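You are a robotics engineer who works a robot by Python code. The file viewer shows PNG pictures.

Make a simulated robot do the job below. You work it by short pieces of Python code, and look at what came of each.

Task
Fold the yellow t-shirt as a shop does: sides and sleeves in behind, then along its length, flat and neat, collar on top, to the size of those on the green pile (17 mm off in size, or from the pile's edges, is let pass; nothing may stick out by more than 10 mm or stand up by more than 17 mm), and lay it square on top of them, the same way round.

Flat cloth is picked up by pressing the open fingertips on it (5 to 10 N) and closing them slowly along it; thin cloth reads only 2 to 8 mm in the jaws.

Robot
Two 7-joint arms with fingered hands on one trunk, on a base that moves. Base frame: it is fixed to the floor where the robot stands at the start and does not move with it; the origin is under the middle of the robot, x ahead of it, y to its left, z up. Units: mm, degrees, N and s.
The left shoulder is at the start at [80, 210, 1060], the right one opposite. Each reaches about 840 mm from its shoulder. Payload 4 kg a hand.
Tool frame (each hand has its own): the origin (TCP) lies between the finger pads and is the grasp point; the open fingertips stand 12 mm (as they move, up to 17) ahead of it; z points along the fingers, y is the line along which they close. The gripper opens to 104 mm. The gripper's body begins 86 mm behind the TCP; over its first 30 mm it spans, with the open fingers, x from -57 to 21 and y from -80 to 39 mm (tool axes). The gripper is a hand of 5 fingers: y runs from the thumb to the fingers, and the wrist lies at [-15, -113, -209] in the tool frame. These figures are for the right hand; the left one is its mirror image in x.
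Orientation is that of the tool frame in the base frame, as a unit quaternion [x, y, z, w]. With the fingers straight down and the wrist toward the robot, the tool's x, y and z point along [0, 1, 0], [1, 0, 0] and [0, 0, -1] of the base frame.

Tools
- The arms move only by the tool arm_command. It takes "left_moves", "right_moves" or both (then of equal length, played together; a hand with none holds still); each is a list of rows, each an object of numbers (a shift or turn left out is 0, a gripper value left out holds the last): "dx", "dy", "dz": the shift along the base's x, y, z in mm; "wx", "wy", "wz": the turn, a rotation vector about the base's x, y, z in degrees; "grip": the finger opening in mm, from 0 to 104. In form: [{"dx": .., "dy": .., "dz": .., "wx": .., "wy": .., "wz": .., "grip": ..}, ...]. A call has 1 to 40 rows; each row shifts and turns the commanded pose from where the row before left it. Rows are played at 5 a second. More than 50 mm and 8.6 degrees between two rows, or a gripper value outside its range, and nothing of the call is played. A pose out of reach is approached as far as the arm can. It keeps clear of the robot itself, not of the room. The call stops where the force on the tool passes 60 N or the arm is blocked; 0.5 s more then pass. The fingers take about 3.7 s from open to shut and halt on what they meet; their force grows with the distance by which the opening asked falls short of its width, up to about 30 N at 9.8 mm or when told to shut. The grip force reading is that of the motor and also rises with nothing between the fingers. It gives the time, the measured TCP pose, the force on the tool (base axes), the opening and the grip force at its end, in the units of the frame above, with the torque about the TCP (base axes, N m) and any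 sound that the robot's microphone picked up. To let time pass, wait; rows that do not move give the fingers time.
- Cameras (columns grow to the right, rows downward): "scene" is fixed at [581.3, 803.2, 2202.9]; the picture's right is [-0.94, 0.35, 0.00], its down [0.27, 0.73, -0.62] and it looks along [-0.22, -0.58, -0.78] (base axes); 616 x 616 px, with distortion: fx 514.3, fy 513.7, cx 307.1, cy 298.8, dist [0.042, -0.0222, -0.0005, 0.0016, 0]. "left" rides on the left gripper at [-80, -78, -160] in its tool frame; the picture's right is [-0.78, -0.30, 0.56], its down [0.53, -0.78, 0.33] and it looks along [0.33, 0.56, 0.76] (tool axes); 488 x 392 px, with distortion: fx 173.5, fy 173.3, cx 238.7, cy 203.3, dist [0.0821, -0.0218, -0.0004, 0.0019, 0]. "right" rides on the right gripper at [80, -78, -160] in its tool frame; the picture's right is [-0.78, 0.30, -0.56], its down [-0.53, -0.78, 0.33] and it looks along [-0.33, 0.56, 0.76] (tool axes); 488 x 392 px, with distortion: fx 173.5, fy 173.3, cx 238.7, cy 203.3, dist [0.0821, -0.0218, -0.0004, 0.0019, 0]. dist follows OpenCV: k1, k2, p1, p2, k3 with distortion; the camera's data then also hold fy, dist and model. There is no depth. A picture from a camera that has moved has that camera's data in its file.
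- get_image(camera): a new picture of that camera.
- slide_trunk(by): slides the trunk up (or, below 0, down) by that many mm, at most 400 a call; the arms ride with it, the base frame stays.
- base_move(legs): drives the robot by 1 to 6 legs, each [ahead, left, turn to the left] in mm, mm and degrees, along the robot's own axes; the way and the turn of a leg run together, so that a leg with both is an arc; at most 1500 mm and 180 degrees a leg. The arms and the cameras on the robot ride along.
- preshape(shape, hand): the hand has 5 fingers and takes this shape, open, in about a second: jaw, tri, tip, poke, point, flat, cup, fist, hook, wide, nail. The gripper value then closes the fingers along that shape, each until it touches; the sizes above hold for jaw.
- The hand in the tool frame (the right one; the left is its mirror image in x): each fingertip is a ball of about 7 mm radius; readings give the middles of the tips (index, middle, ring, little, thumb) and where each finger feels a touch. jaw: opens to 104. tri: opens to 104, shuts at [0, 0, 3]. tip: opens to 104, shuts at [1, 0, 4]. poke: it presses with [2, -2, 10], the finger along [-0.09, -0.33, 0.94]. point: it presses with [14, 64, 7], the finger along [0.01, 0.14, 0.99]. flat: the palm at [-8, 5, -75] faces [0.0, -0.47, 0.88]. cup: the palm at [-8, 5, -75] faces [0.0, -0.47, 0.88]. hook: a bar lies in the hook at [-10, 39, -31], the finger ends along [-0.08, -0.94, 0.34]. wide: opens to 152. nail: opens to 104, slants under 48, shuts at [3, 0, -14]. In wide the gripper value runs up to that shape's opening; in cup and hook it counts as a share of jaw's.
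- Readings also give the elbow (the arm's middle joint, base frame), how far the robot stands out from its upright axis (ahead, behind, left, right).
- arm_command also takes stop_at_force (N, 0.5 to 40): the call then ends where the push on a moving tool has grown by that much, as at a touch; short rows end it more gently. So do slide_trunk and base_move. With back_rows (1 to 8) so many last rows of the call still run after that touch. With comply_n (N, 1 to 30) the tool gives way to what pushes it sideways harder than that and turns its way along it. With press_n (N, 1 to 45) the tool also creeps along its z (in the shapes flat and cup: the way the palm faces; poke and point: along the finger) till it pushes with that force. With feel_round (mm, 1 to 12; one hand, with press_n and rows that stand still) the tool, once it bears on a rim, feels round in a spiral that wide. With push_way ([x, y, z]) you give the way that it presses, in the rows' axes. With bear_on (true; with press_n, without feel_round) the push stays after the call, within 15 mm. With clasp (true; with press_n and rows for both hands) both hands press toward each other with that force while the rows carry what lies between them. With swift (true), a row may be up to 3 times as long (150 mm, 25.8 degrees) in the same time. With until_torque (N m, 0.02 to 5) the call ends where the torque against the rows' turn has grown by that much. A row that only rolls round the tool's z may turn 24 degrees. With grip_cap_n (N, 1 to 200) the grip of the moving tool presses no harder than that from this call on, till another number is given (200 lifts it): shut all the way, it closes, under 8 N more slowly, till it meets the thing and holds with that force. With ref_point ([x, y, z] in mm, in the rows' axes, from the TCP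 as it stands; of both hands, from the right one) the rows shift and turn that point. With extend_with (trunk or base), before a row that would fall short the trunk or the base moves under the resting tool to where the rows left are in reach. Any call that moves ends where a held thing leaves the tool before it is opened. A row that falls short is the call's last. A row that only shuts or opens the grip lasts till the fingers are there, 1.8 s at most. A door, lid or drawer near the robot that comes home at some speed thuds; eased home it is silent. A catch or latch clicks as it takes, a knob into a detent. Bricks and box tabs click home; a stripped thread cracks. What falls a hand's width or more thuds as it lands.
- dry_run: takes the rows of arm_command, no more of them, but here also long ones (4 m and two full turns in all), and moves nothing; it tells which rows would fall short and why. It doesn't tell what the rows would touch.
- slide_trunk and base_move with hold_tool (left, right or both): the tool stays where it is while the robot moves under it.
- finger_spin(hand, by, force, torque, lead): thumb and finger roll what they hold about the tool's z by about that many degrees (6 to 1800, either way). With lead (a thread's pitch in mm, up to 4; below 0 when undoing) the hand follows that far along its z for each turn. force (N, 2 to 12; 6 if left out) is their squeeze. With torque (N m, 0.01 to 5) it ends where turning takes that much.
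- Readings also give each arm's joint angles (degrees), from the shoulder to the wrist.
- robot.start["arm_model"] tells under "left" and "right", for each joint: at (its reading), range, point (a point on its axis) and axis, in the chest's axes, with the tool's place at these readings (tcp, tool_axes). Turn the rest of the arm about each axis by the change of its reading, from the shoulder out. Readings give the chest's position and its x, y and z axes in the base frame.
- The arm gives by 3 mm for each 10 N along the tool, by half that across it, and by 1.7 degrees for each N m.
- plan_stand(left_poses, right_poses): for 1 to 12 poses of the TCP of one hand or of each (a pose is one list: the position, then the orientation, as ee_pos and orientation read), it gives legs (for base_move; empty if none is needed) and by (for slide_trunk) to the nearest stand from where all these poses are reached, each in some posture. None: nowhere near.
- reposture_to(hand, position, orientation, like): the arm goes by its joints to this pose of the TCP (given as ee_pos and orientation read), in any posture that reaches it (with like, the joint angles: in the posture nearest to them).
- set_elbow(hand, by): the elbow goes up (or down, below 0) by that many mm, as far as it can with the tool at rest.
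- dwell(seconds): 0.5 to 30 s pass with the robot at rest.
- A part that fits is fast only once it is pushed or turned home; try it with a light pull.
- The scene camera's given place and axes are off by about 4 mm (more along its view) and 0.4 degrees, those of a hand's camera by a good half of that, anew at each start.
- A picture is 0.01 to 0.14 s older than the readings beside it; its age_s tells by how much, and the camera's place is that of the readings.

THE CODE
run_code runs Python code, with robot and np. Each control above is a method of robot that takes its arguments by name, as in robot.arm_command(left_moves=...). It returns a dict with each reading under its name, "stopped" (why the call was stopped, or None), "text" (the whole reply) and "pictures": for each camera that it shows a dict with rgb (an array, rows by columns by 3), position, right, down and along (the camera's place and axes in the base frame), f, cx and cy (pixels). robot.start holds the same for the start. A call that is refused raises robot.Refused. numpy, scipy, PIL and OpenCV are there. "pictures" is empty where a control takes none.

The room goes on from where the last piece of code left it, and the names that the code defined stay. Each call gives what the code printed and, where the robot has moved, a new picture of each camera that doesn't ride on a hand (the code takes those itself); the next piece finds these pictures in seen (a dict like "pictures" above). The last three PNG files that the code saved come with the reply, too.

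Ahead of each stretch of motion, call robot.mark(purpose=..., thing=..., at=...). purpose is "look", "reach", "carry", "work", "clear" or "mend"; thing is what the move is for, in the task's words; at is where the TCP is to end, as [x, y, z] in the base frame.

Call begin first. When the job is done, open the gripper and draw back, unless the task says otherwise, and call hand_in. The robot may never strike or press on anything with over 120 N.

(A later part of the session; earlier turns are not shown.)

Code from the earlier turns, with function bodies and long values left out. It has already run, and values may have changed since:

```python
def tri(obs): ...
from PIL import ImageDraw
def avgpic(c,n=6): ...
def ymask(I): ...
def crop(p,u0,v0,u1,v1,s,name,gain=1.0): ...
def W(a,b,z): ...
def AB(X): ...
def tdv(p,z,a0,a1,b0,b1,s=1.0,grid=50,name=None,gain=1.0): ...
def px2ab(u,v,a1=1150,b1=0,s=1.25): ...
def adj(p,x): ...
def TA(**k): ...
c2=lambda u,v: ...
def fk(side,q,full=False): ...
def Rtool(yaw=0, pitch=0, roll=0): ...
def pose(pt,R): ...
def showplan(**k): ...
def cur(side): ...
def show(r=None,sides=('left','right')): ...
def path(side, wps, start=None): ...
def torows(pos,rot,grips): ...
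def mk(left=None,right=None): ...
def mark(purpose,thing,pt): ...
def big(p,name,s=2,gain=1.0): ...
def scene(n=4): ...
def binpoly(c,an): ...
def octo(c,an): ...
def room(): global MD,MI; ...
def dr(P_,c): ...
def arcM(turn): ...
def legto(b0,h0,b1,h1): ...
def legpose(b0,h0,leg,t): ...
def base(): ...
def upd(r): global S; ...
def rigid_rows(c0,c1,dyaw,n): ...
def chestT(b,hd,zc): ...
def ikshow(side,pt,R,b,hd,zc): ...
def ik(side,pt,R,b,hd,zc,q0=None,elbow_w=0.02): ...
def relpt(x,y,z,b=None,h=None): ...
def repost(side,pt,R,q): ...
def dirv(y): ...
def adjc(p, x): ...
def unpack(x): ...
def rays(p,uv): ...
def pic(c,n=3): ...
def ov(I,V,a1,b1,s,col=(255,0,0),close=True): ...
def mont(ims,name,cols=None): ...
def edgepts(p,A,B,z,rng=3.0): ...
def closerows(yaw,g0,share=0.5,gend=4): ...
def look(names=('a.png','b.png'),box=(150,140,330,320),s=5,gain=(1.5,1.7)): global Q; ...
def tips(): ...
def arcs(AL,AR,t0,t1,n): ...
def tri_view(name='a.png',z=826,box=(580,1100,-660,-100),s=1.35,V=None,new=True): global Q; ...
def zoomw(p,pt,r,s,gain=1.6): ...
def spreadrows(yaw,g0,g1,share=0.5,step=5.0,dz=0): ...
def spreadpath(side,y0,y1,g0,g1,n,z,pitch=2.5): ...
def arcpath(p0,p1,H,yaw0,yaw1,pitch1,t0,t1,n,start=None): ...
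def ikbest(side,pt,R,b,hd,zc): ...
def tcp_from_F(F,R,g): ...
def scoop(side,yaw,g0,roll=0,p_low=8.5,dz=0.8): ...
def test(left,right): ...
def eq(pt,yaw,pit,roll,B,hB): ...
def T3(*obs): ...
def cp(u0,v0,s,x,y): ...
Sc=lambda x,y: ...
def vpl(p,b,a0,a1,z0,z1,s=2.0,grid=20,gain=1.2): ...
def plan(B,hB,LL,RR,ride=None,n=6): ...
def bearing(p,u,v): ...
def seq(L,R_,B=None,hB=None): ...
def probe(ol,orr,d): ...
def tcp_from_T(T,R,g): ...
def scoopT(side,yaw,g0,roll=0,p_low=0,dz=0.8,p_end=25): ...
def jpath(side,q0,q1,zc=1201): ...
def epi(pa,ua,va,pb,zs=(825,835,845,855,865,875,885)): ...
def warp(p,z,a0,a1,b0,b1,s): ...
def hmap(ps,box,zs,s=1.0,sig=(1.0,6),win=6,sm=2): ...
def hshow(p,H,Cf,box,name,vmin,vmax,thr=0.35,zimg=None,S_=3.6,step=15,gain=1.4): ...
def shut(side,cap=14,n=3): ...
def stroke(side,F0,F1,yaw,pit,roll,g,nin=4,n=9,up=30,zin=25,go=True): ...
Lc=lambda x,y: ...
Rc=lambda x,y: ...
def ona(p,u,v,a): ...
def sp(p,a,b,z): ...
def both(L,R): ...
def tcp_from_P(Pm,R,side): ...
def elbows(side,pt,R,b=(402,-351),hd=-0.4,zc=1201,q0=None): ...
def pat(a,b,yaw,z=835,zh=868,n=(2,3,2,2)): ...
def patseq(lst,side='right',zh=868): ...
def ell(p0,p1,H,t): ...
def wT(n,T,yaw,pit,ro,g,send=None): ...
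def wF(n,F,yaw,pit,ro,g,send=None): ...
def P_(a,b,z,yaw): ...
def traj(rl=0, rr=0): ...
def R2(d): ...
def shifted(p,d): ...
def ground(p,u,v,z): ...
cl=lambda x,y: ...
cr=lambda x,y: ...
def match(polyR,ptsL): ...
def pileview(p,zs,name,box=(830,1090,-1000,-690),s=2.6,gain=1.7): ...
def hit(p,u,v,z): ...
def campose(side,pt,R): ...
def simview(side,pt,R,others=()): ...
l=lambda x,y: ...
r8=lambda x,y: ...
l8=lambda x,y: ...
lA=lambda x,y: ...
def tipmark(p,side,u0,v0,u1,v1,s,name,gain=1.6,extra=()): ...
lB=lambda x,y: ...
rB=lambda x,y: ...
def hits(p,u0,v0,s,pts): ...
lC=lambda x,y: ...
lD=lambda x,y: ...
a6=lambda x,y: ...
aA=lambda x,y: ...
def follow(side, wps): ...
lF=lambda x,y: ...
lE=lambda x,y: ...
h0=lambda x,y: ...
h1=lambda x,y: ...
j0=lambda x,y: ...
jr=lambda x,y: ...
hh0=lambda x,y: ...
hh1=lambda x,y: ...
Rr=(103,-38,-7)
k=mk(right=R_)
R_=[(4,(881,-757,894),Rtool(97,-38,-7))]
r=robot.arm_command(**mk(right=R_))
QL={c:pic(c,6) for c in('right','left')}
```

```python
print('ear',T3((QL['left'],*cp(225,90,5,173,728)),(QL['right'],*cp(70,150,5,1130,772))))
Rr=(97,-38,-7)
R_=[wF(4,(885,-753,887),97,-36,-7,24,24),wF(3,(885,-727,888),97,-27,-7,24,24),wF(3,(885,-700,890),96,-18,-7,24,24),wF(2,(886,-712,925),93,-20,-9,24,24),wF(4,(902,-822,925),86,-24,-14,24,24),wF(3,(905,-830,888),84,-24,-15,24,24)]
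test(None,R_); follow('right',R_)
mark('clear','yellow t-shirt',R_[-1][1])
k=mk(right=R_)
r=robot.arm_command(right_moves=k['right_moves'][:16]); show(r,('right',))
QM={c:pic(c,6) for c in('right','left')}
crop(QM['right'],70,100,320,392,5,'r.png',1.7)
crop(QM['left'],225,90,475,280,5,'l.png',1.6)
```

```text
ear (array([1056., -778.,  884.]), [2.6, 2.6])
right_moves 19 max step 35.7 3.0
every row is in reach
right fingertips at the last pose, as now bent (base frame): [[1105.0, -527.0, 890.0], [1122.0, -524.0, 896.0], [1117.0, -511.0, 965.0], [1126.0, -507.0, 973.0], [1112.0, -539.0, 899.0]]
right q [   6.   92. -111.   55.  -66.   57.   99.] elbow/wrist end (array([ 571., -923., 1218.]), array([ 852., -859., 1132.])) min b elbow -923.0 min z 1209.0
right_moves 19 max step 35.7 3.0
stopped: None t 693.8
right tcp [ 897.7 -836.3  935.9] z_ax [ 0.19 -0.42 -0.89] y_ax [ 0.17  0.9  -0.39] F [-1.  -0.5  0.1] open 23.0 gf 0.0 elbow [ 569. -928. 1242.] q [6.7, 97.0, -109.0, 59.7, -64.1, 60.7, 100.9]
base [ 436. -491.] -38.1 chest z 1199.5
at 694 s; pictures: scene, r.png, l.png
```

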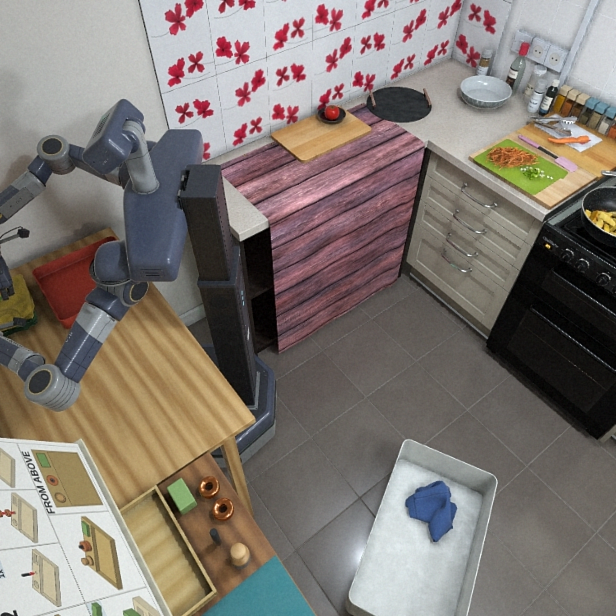

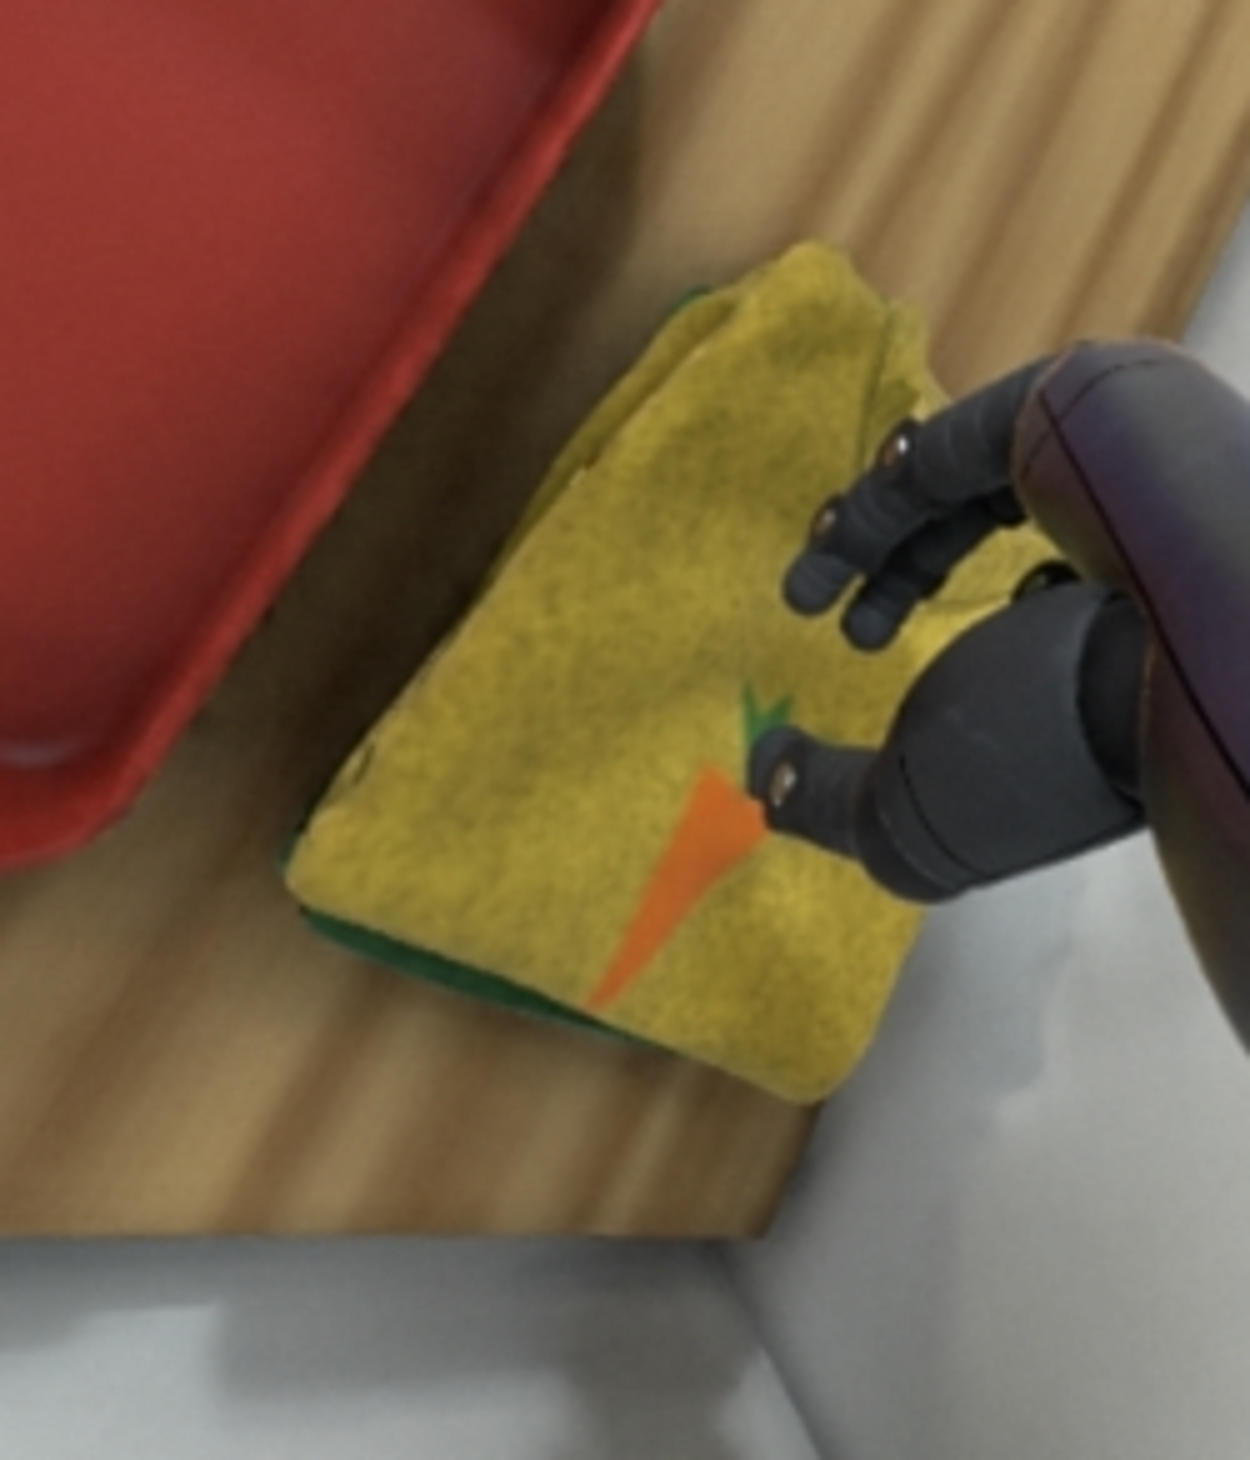

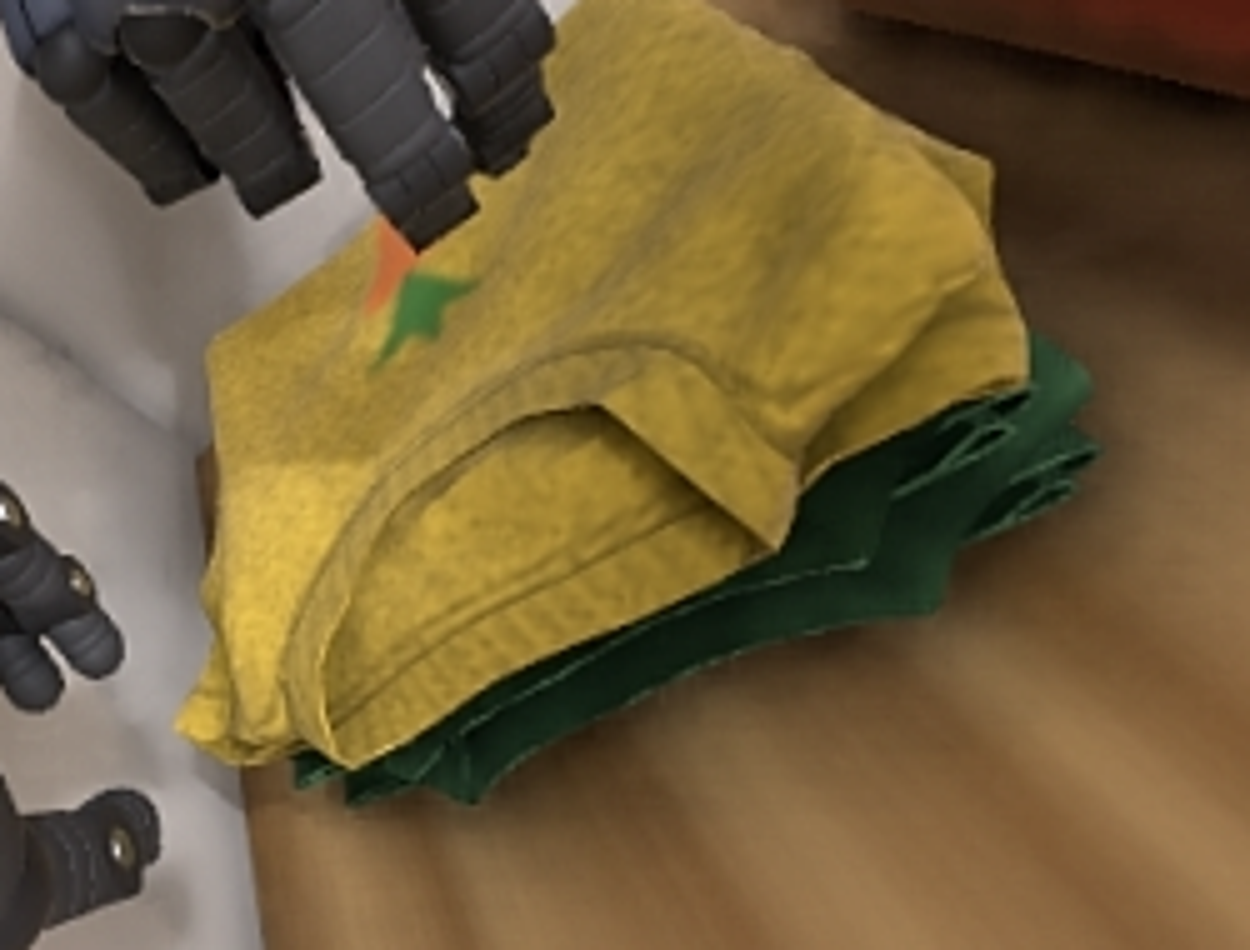

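```python
hits(QM['left'],225,90,5,dict(j1=(245,800,822),j2=(262,940,822),j3=(200,470,822)))
hits(QM['right'],70,100,5,dict(j1=(768,1232,822),j2=(1195,320,822),c2=(100,1232,822)))
def handpts(side,pt,R,g):
    s=-1 if side=='right' else 1; y=g/2+7
    P=[(9,y,4,7),(-9,y,4,7),(12,y+23,-25,11),(29,28,-28,10),(45,20,-38,9),(50,25,-70,10),(58,10,-80,0),(58,-20,-110,0),(0,-y,3,7),(0,-y-13,-12,11),(10,-y-36,-60,22),(15,-113,-209,48)]
    return np.array([list(np.array(pt)+AB(R@np.array([s*p[0],p[1],p[2]])))+[p[3]] for p in P])
Lr=(-90,33,38)
w=wT(3,(1067,-790,876),*Lr,56,56); X=handpts('left',w[1],w[2],56)
print(w[1].round()); print(np.c_[X.round(),(X[:,0]+X[:,3]).round()])
L=[wT(4,(1050,-760,930),-88,30,28,56,56),wT(3,(1067,-788,908),*Lr,56,56),wT(3,(1067,-790,876),*Lr,56,56),wT(4,(1042,-790,877),*Lr,56,56)]
test(L,None); follow('left',L[:3])
```

```text
j1 [1090. -803.  822.]
  j2 [1092. -750.  822.]
  j3 [ 1087. -1032.   822.]
  j1 [ 1084. -1035.   822.]
  j2 [1092. -602.  822.]
  c2 [  860. -1034.   822.]
[1054. -818.  893.]
[[1051. -850.  911.    7. 1058.]
 [1037. -850.  899.    7. 1044.]
 [1031. -853.  941.   11. 1042.]
 [1053. -827.  941.   10. 1063.]
 [1063. -814.  954.    9. 1072.]
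 [1049. -801.  980.   10. 1059.]
 [1055. -783.  985.    0. 1055.]
 [1050. -742.  992.    0. 1050.]
 [1067. -791.  876.    7. 1074.]
 [1064. -772.  880.   11. 1075.]
 [1055. -726.  908.   22. 1077.]
 [ 996. -610.  991.   48. 1044.]]
left_moves 14 max step 21.6 3.6
every row is in reach

left q [  41.   51.  -76.   65.  108.  -20. -102.] elbow/wrist end (array([ 856., -344., 1007.]), array([ 996., -609.,  991.])) min b elbow -344.0 min z 1007.0
at 694 s; pictures: scene
```

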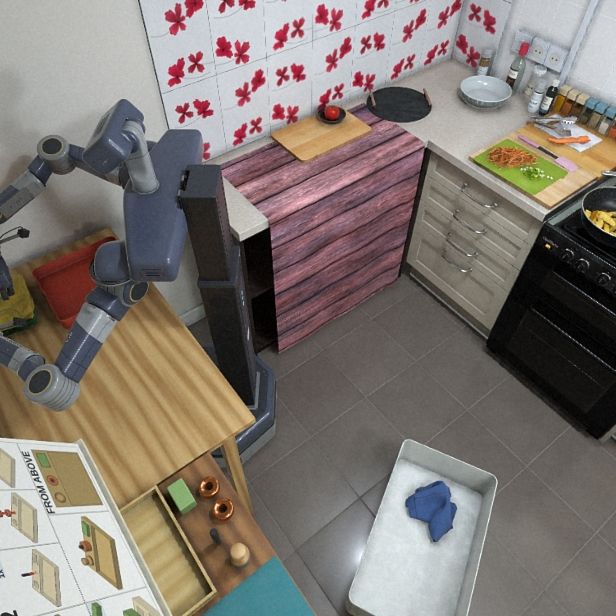

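```python
L=[wT(4,(1050,-762,930),-88,30,28,66,66),wT(3,(1068,-788,910),*Lr,66,66)]
R_=[wF(4,(905,-830,888),84,-24,-15,24,24),wF(3,(905,-830,880),84,-24,-15,24,24)]
mark('work','yellow t-shirt',wT(3,(1042,-790,877),*Lr,66,66)[1])
r=robot.arm_command(**mk(left=L,right=R_)); show(r)
r=robot.arm_command(right_moves=[{}]*4,press_n=5,bear_on=True,push_way=[0,0,-1]); show(r,('right',))
L=[wT(4,(1068,-790,876),*Lr,66,66)]
r=robot.arm_command(**mk(left=L),stop_at_force=6); show(r)
QN={c:pic(c,6) for c in('left',)}
tipmark(QN['left'],'left',195,160,375,320,7,'l.png',1.7)
```

```text
left_moves 7 max step 24.4 3.6
right_moves 7 max step 12.9 0.5
stopped: None t 695.9
left tcp [1053.7 -820.8  928.6] z_ax [ 0.52 -0.55 -0.66] y_ax [-0.34 -0.84  0.43] F [-1.7 -0.4 -0.8] open 68.0 gf 0.1 elbow [ 881. -331. 1038.] q [43.8, 57.8, -82.6, 71.6, 102.4, -17.1, -87.6]
right tcp [ 900.3 -845.8  891.7] z_ax [ 0.2  -0.43 -0.88] y_ax [ 0.2   0.9  -0.39] F [-0.5  0.1  2.3] open 23.8 gf 0.1 elbow [ 570. -931. 1218.] q [7.0, 92.1, -111.4, 58.4, -66.6, 54.9, 100.8]
base [ 436. -491.] -38.1 chest z 1199.4
stopped: None t 697.1
right tcp [ 900.5 -845.1  890.6] z_ax [ 0.2  -0.43 -0.88] y_ax [ 0.2   0.9  -0.39] F [-0.8 -0.1  4.8] open 23.4 gf 0.0 elbow [ 570. -931. 1217.] q [6.9, 92.0, -111.4, 58.3, -66.6, 54.8, 100.8]
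base [ 436. -491.] -38.1 chest z 1199.4
left_moves 4 max step 10.1 0.1
stopped: None t 699.7
left tcp [1053.2 -821.8  895.8] z_ax [ 0.52 -0.54 -0.66] y_ax [-0.33 -0.84  0.43] F [-1.3 -1.9  1. ] open 68.0 gf 0.1 elbow [ 863. -340. 1012.] q [42.1, 51.7, -78.7, 67.4, 107.0, -18.4, -99.1]
right tcp [ 900.  -846.2  891.6] z_ax [ 0.2  -0.43 -0.88] y_ax [ 0.2   0.9  -0.39] F [-1.2 -0.9  5.7] open 23.0 gf 0.1 elbow [ 570. -931. 1218.] q [7.0, 92.0, -111.5, 58.3, -66.7, 54.7, 100.8]
base [ 436. -491.] -38.1 chest z 1200.7
at 700 s; pictures: scene, l.png
```

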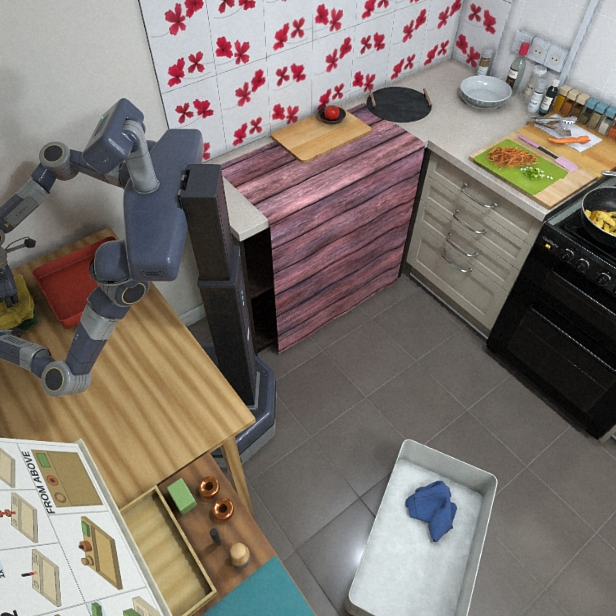

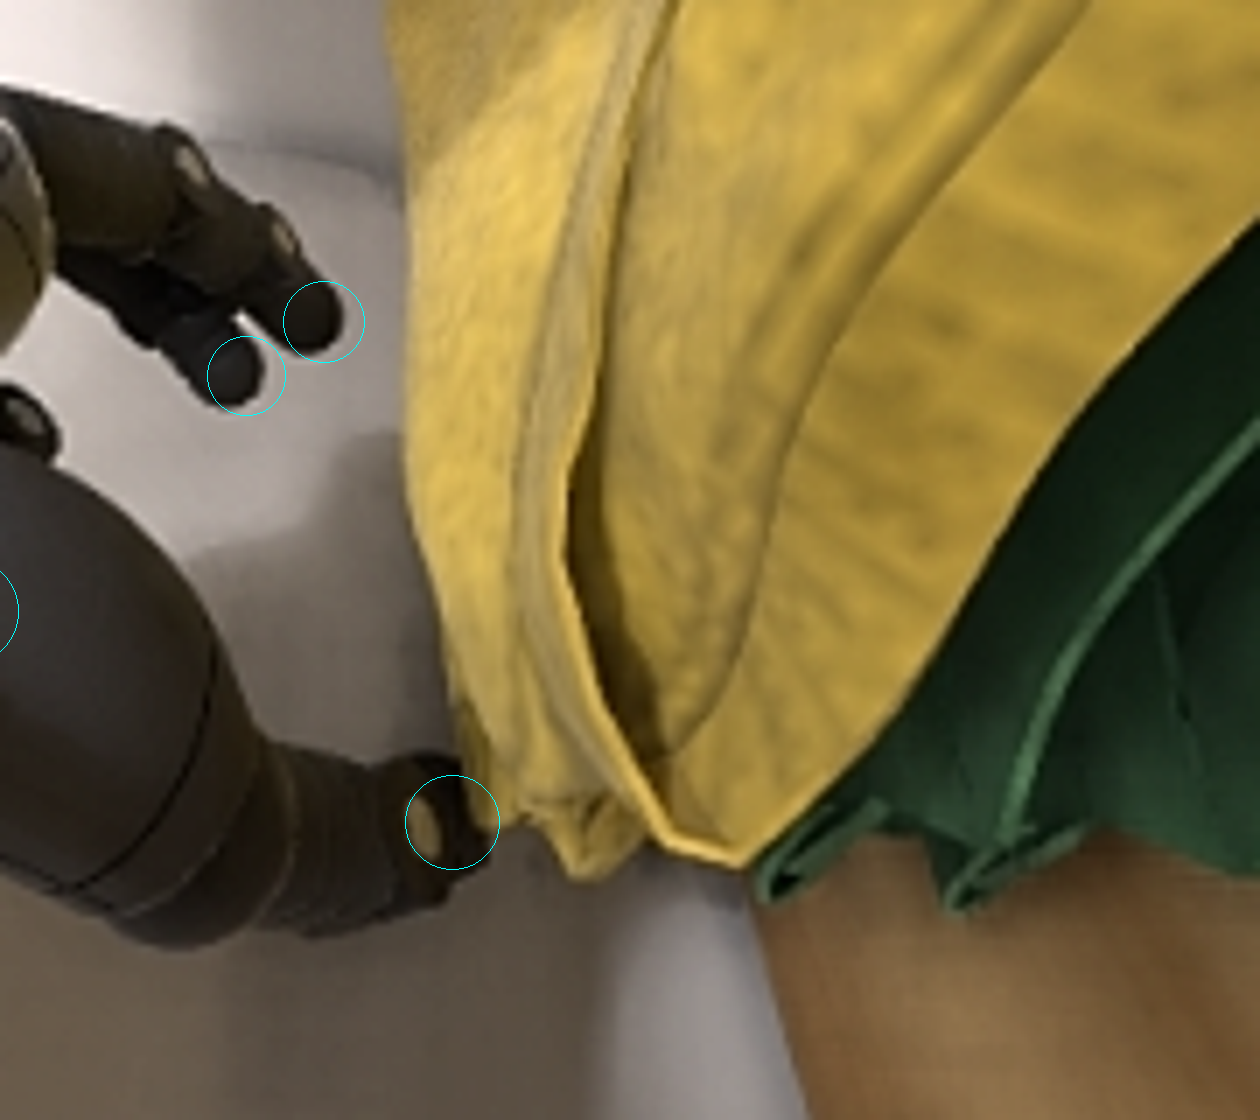

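```python
L=[wT(5,(1041,-790,877.5),*Lr,66,66)]
r=robot.arm_command(**mk(left=L)); show(r)
QN1={c:pic(c,6) for c in('left',)}
tipmark(QN1['left'],'left',195,160,375,320,7,'l0.png',1.7)
```

```text
left_moves 5 max step 6.7 0.0
stopped: None t 701.9
left tcp [1026.1 -822.8  895.2] z_ax [ 0.52 -0.54 -0.66] y_ax [-0.33 -0.84  0.43] F [-0.4 -0.8 -0.1] open 68.0 gf 0.2 elbow [ 868. -329. 1020.] q [44.7, 53.3, -86.4, 73.3, 101.0, -12.3, -88.9]
right tcp [ 900.  -846.   891.6] z_ax [ 0.2  -0.43 -0.88] y_ax [ 0.2   0.9  -0.39] F [-0.8 -0.8  4.2] open 23.8 gf 0.1 elbow [ 570. -931. 1218.] q [7.0, 91.9, -111.5, 58.3, -66.7, 54.7, 100.7]
base [ 436. -491.] -38.1 chest z 1200.7
at 702 s; pictures: scene, l0.png
```

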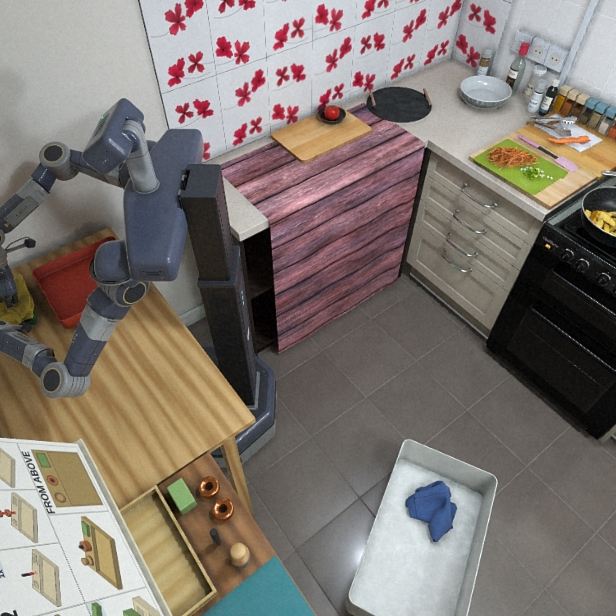

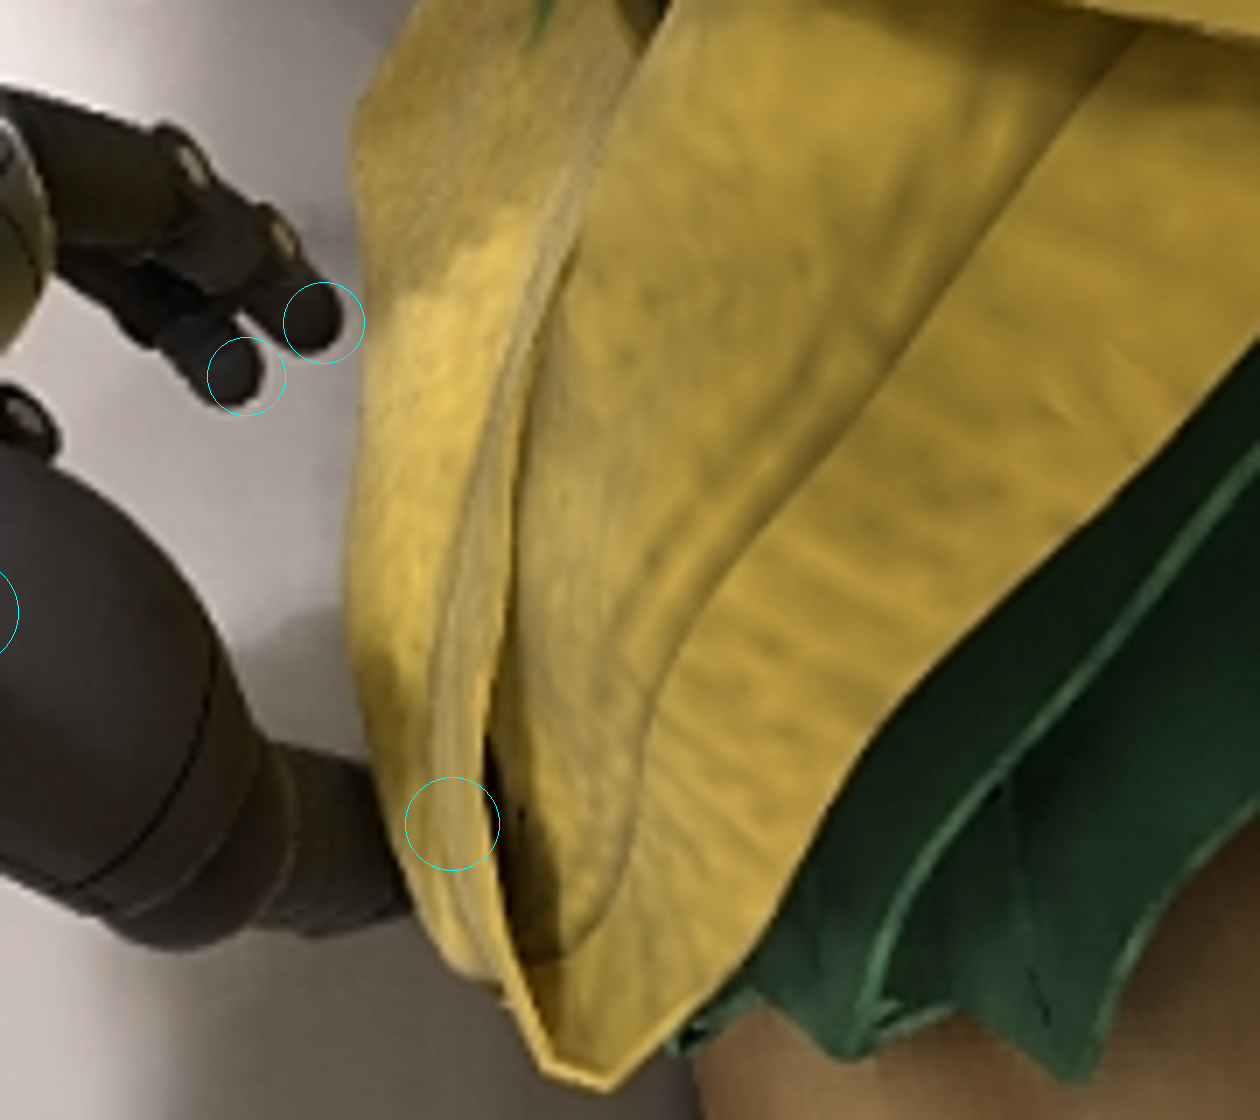

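```python
r=robot.dwell(seconds=3); upd(r)
L=[wT(3,(1058,-786,884),*Lr,66,66),wT(3,(1056,-770,918),-89,31,32,66,66),(4,(1018,-740,945),Rtool(-85,24,14),30)]
R_=[(3,cur('right')[0],cur('right')[1],24),(3,(896,-846,930),Rtool(85,-24,-15),24),(4,(800,-815,960),Rtool(86,-24,-12),24)]
test(L,R_); follow('right',R_)
mark('clear','yellow t-shirt',L[-1][1])
k=mk(left=L,right=R_)
r=robot.arm_command(**{n:v[:6] for n,v in k.items()}); show(r)
QO0={c:pic(c,8) for c in('left','right')}
r=robot.arm_command(**{n:v[6:] for n,v in k.items()}); show(r)
QO={c:pic(c,8) for c in('left','right','scene')}
crop(QO['left'],220,80,460,290,6,'l.png',1.5)
crop(QO0['left'],215,130,375,300,7,'l0.png',1.6)
print(AB(QO0['left']['position']),AB(QO['left']['position']))
```

```text
left_moves 10 max step 23.3 5.1
right_moves 10 max step 37.6 0.8
every row is in reach

right q [  19.  105. -109.   85.  -65.   57.  111.] elbow/wrist end (array([ 506., -956., 1286.]), array([ 764., -831., 1195.])) min b elbow -956.0 min z 1214.0
left_moves 10 max step 23.3 5.1
right_moves 10 max step 37.6 0.8
stopped: None t 706.7
left tcp [1045.  -803.2  937.3] z_ax [ 0.46 -0.51 -0.73] y_ax [-0.26 -0.86  0.44] F [-0.9 -1.3 -0.9] open 68.0 gf 0.1 elbow [ 899. -311. 1079.] q [47.5, 65.9, -91.7, 76.6, 100.1, -13.9, -69.0]
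right tcp [ 896.2 -846.   928.3] z_ax [ 0.2  -0.43 -0.88] y_ax [ 0.18  0.9  -0.39] F [ 0.2 -1.1 -0.5] open 24.5 gf 0.1 elbow [ 564. -934. 1239.] q [8.1, 96.1, -109.5, 60.5, -65.0, 58.7, 100.6]
base [ 436. -491.] -38.1 chest z 1200.7
stopped: None t 708.5
left tcp [1017.6 -739.8  945.7] z_ax [ 0.25 -0.39 -0.89] y_ax [-0.02 -0.92  0.4 ] F [ 0.3  0.1 -1.9] open 27.4 gf 0.1 elbow [ 910. -268. 1158.] q [55.8, 81.1, -103.2, 87.7, 99.8, -15.5, -36.1]
right tcp [ 799.5 -814.5  958.5] z_ax [ 0.16 -0.42 -0.89] y_ax [ 0.15  0.91 -0.4 ] F [-0.  -0.7  0. ] open 24.5 gf 0.1 elbow [ 507. -959. 1289.] q [20.0, 106.0, -108.7, 87.0, -65.1, 56.6, 112.7]
base [ 436. -491.] -38.1 chest z 1200.0
[ 924.07529247 -660.84800211  979.0840651 ] [ 902.89784306 -618.0398941  1038.83779216]
at 708 s; pictures: scene, l.png, l0.png
```

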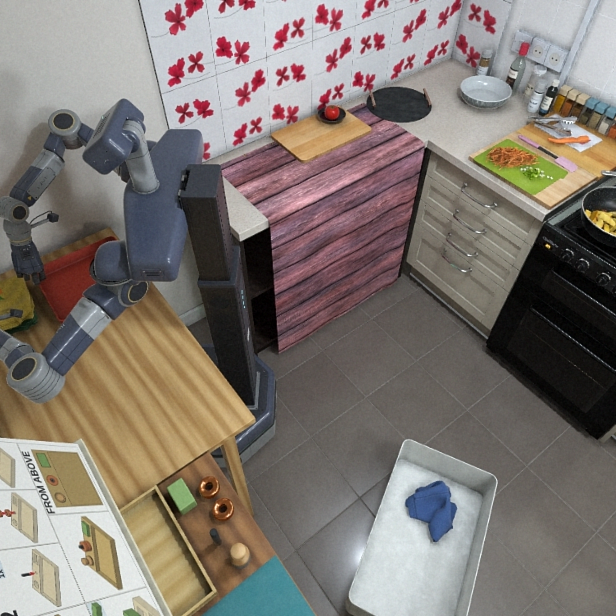

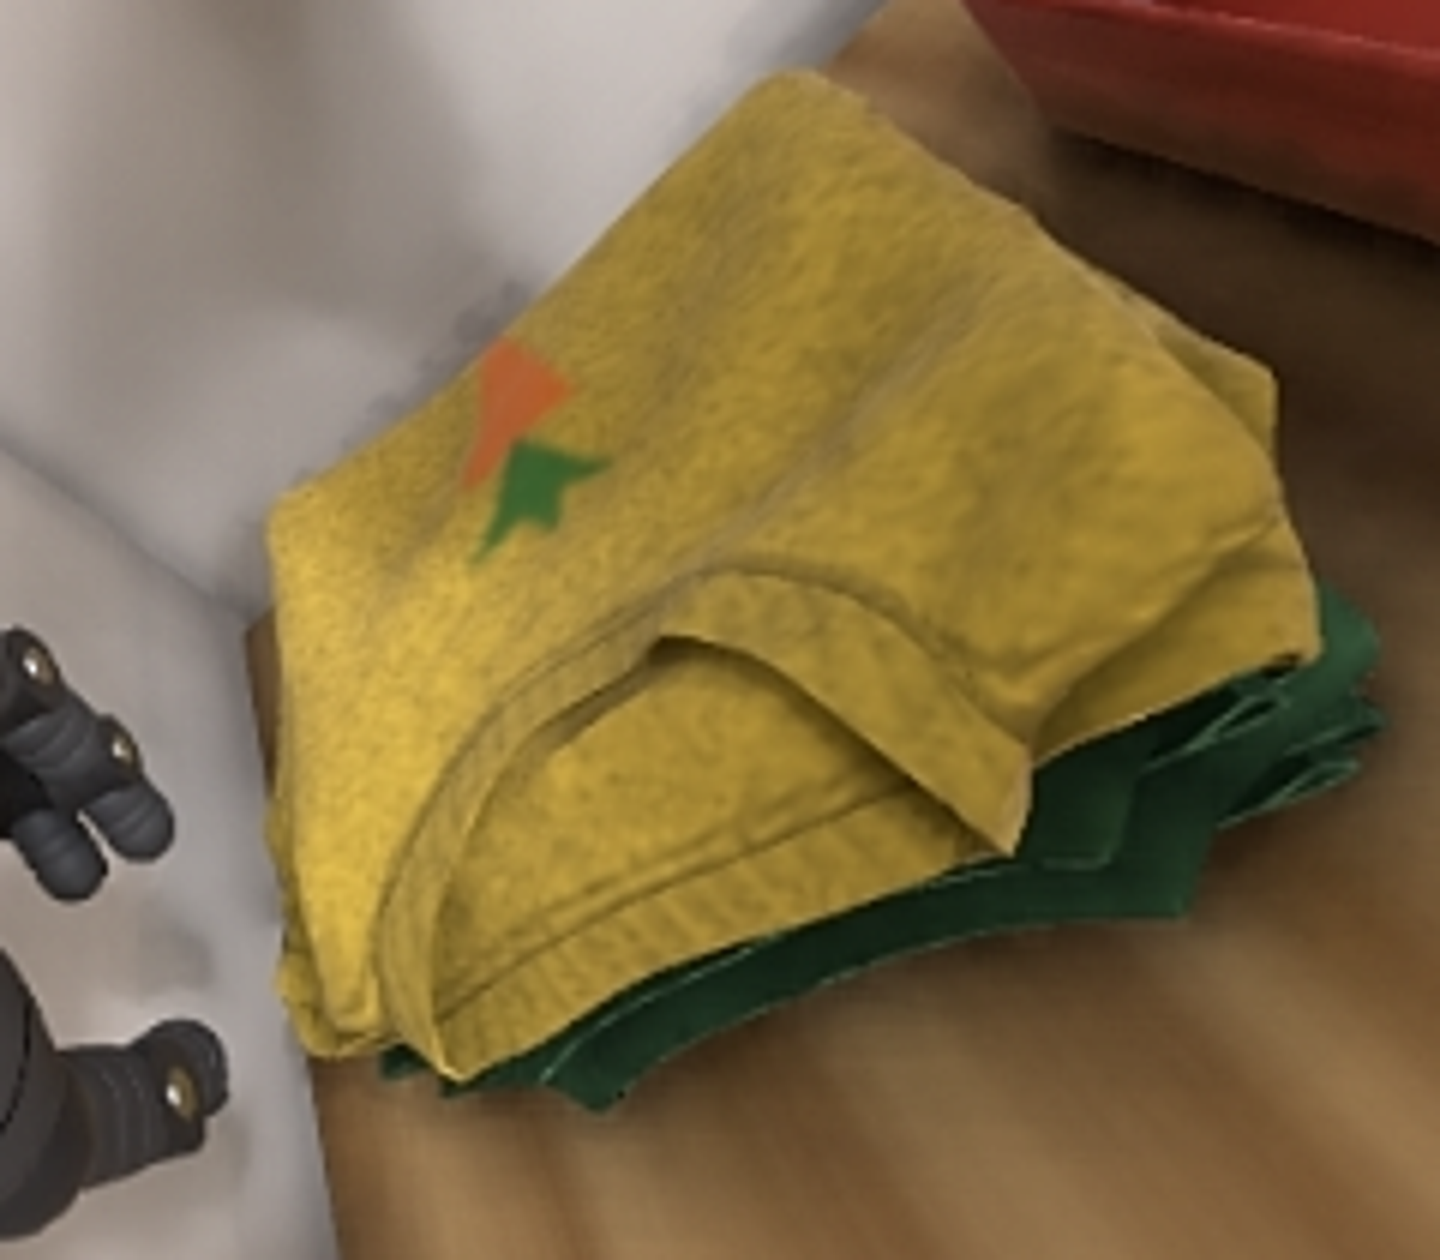

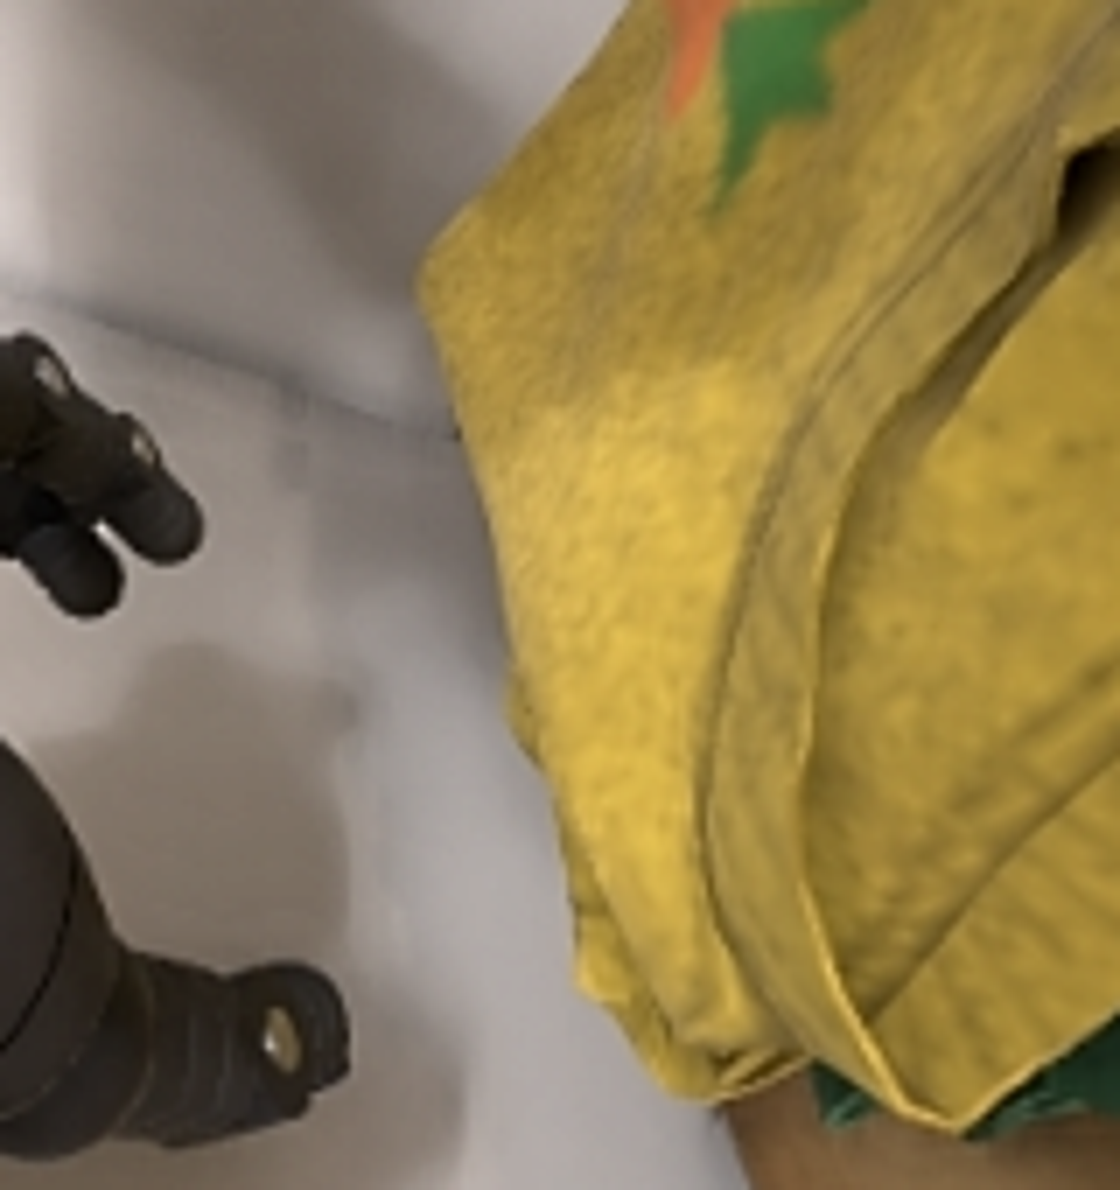

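```python
hits(QO['left'],220,80,6,dict(gN=(1108,865,853),gF=(545,1082,852),gN2=(1188,915,831),gF2=(605,1110,831),ghemF=(385,1075,846)))
def pile_outline(N,F):
    N=np.array(N,float);F=np.array(F,float); M=(N+F)/2; ea=(F-N)/np.linalg.norm(F-N); eb=np.array([-ea[1],ea[0]])
    # green top shirt in its own frame (from the tips' middle), as first measured
    loc=[(-86,-22),(-49.5,0),(0,-12),(49.5,0),(92,-22),(99,-221),(-74,-220)]
    return [tuple(M+u*ea+v*eb) for u,v in loc],M,ea,eb
pile,PM,Pea,Peb=pile_outline((907,-733),(1005,-744.5))
def toP(a,b): d=np.array([a,b])-PM; return (round(float(d@Pea)),round(float(d@Peb)))
print(np.round(pile),np.degrees(np.arctan2(Pea[1],Pea[0])))
box=(820,1080,-990,-700)
ims=[]
for p,z,g in((QO['left'],872,1.45),(QO['left'],890,1.45),(QO0['right'],858,1.7),(QO0['right'],886,1.7)):
    I=tdv(p,z,*box,2.7,grid=20,gain=g); d=ImageDraw.Draw(I); d.line([((box[3]-b)*2.7,(box[1]-a)*2.7) for a,b in pile+pile[:1]],fill=(255,0,0)); d.text((40,20),'z=%d'%z,fill=(255,255,255)); ims.append(I)
mont(ims,'a.png',2)
crop(QO['right'],170,200,340,380,7,'r.png',1.7)
print(AB(QO0['right']['position']),AB(QO['right']['position']))
H,Cf=hmap([QO0['right'],QO['right']],(830,1060,-970,-720),np.arange(850,915,1.0),win=5)
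hshow(QO0['right'],H,Cf,(830,1060,-970,-720),'b.png',860,910,zimg=886,S_=3.2,step=15)
```

```text
gN [ 907. -734.  853.]
  gF [1003. -745.  852.]
  gN2 [ 905. -735.  831.]
  gF2 [1004. -747.  831.]
  ghemF [1046. -771.  846.]
[[ 868. -751.]
 [ 907. -733.]
 [ 955. -751.]
 [1005. -745.]
 [1045. -771.]
 [1029. -970.]
 [ 857. -949.]] -6.692875357834089
[ 776.68268528 -835.48626196 1080.30381786] [ 687.93308216 -806.51830176 1116.3515806 ]
at 708 s; pictures: a.png, r.png, b.png
```

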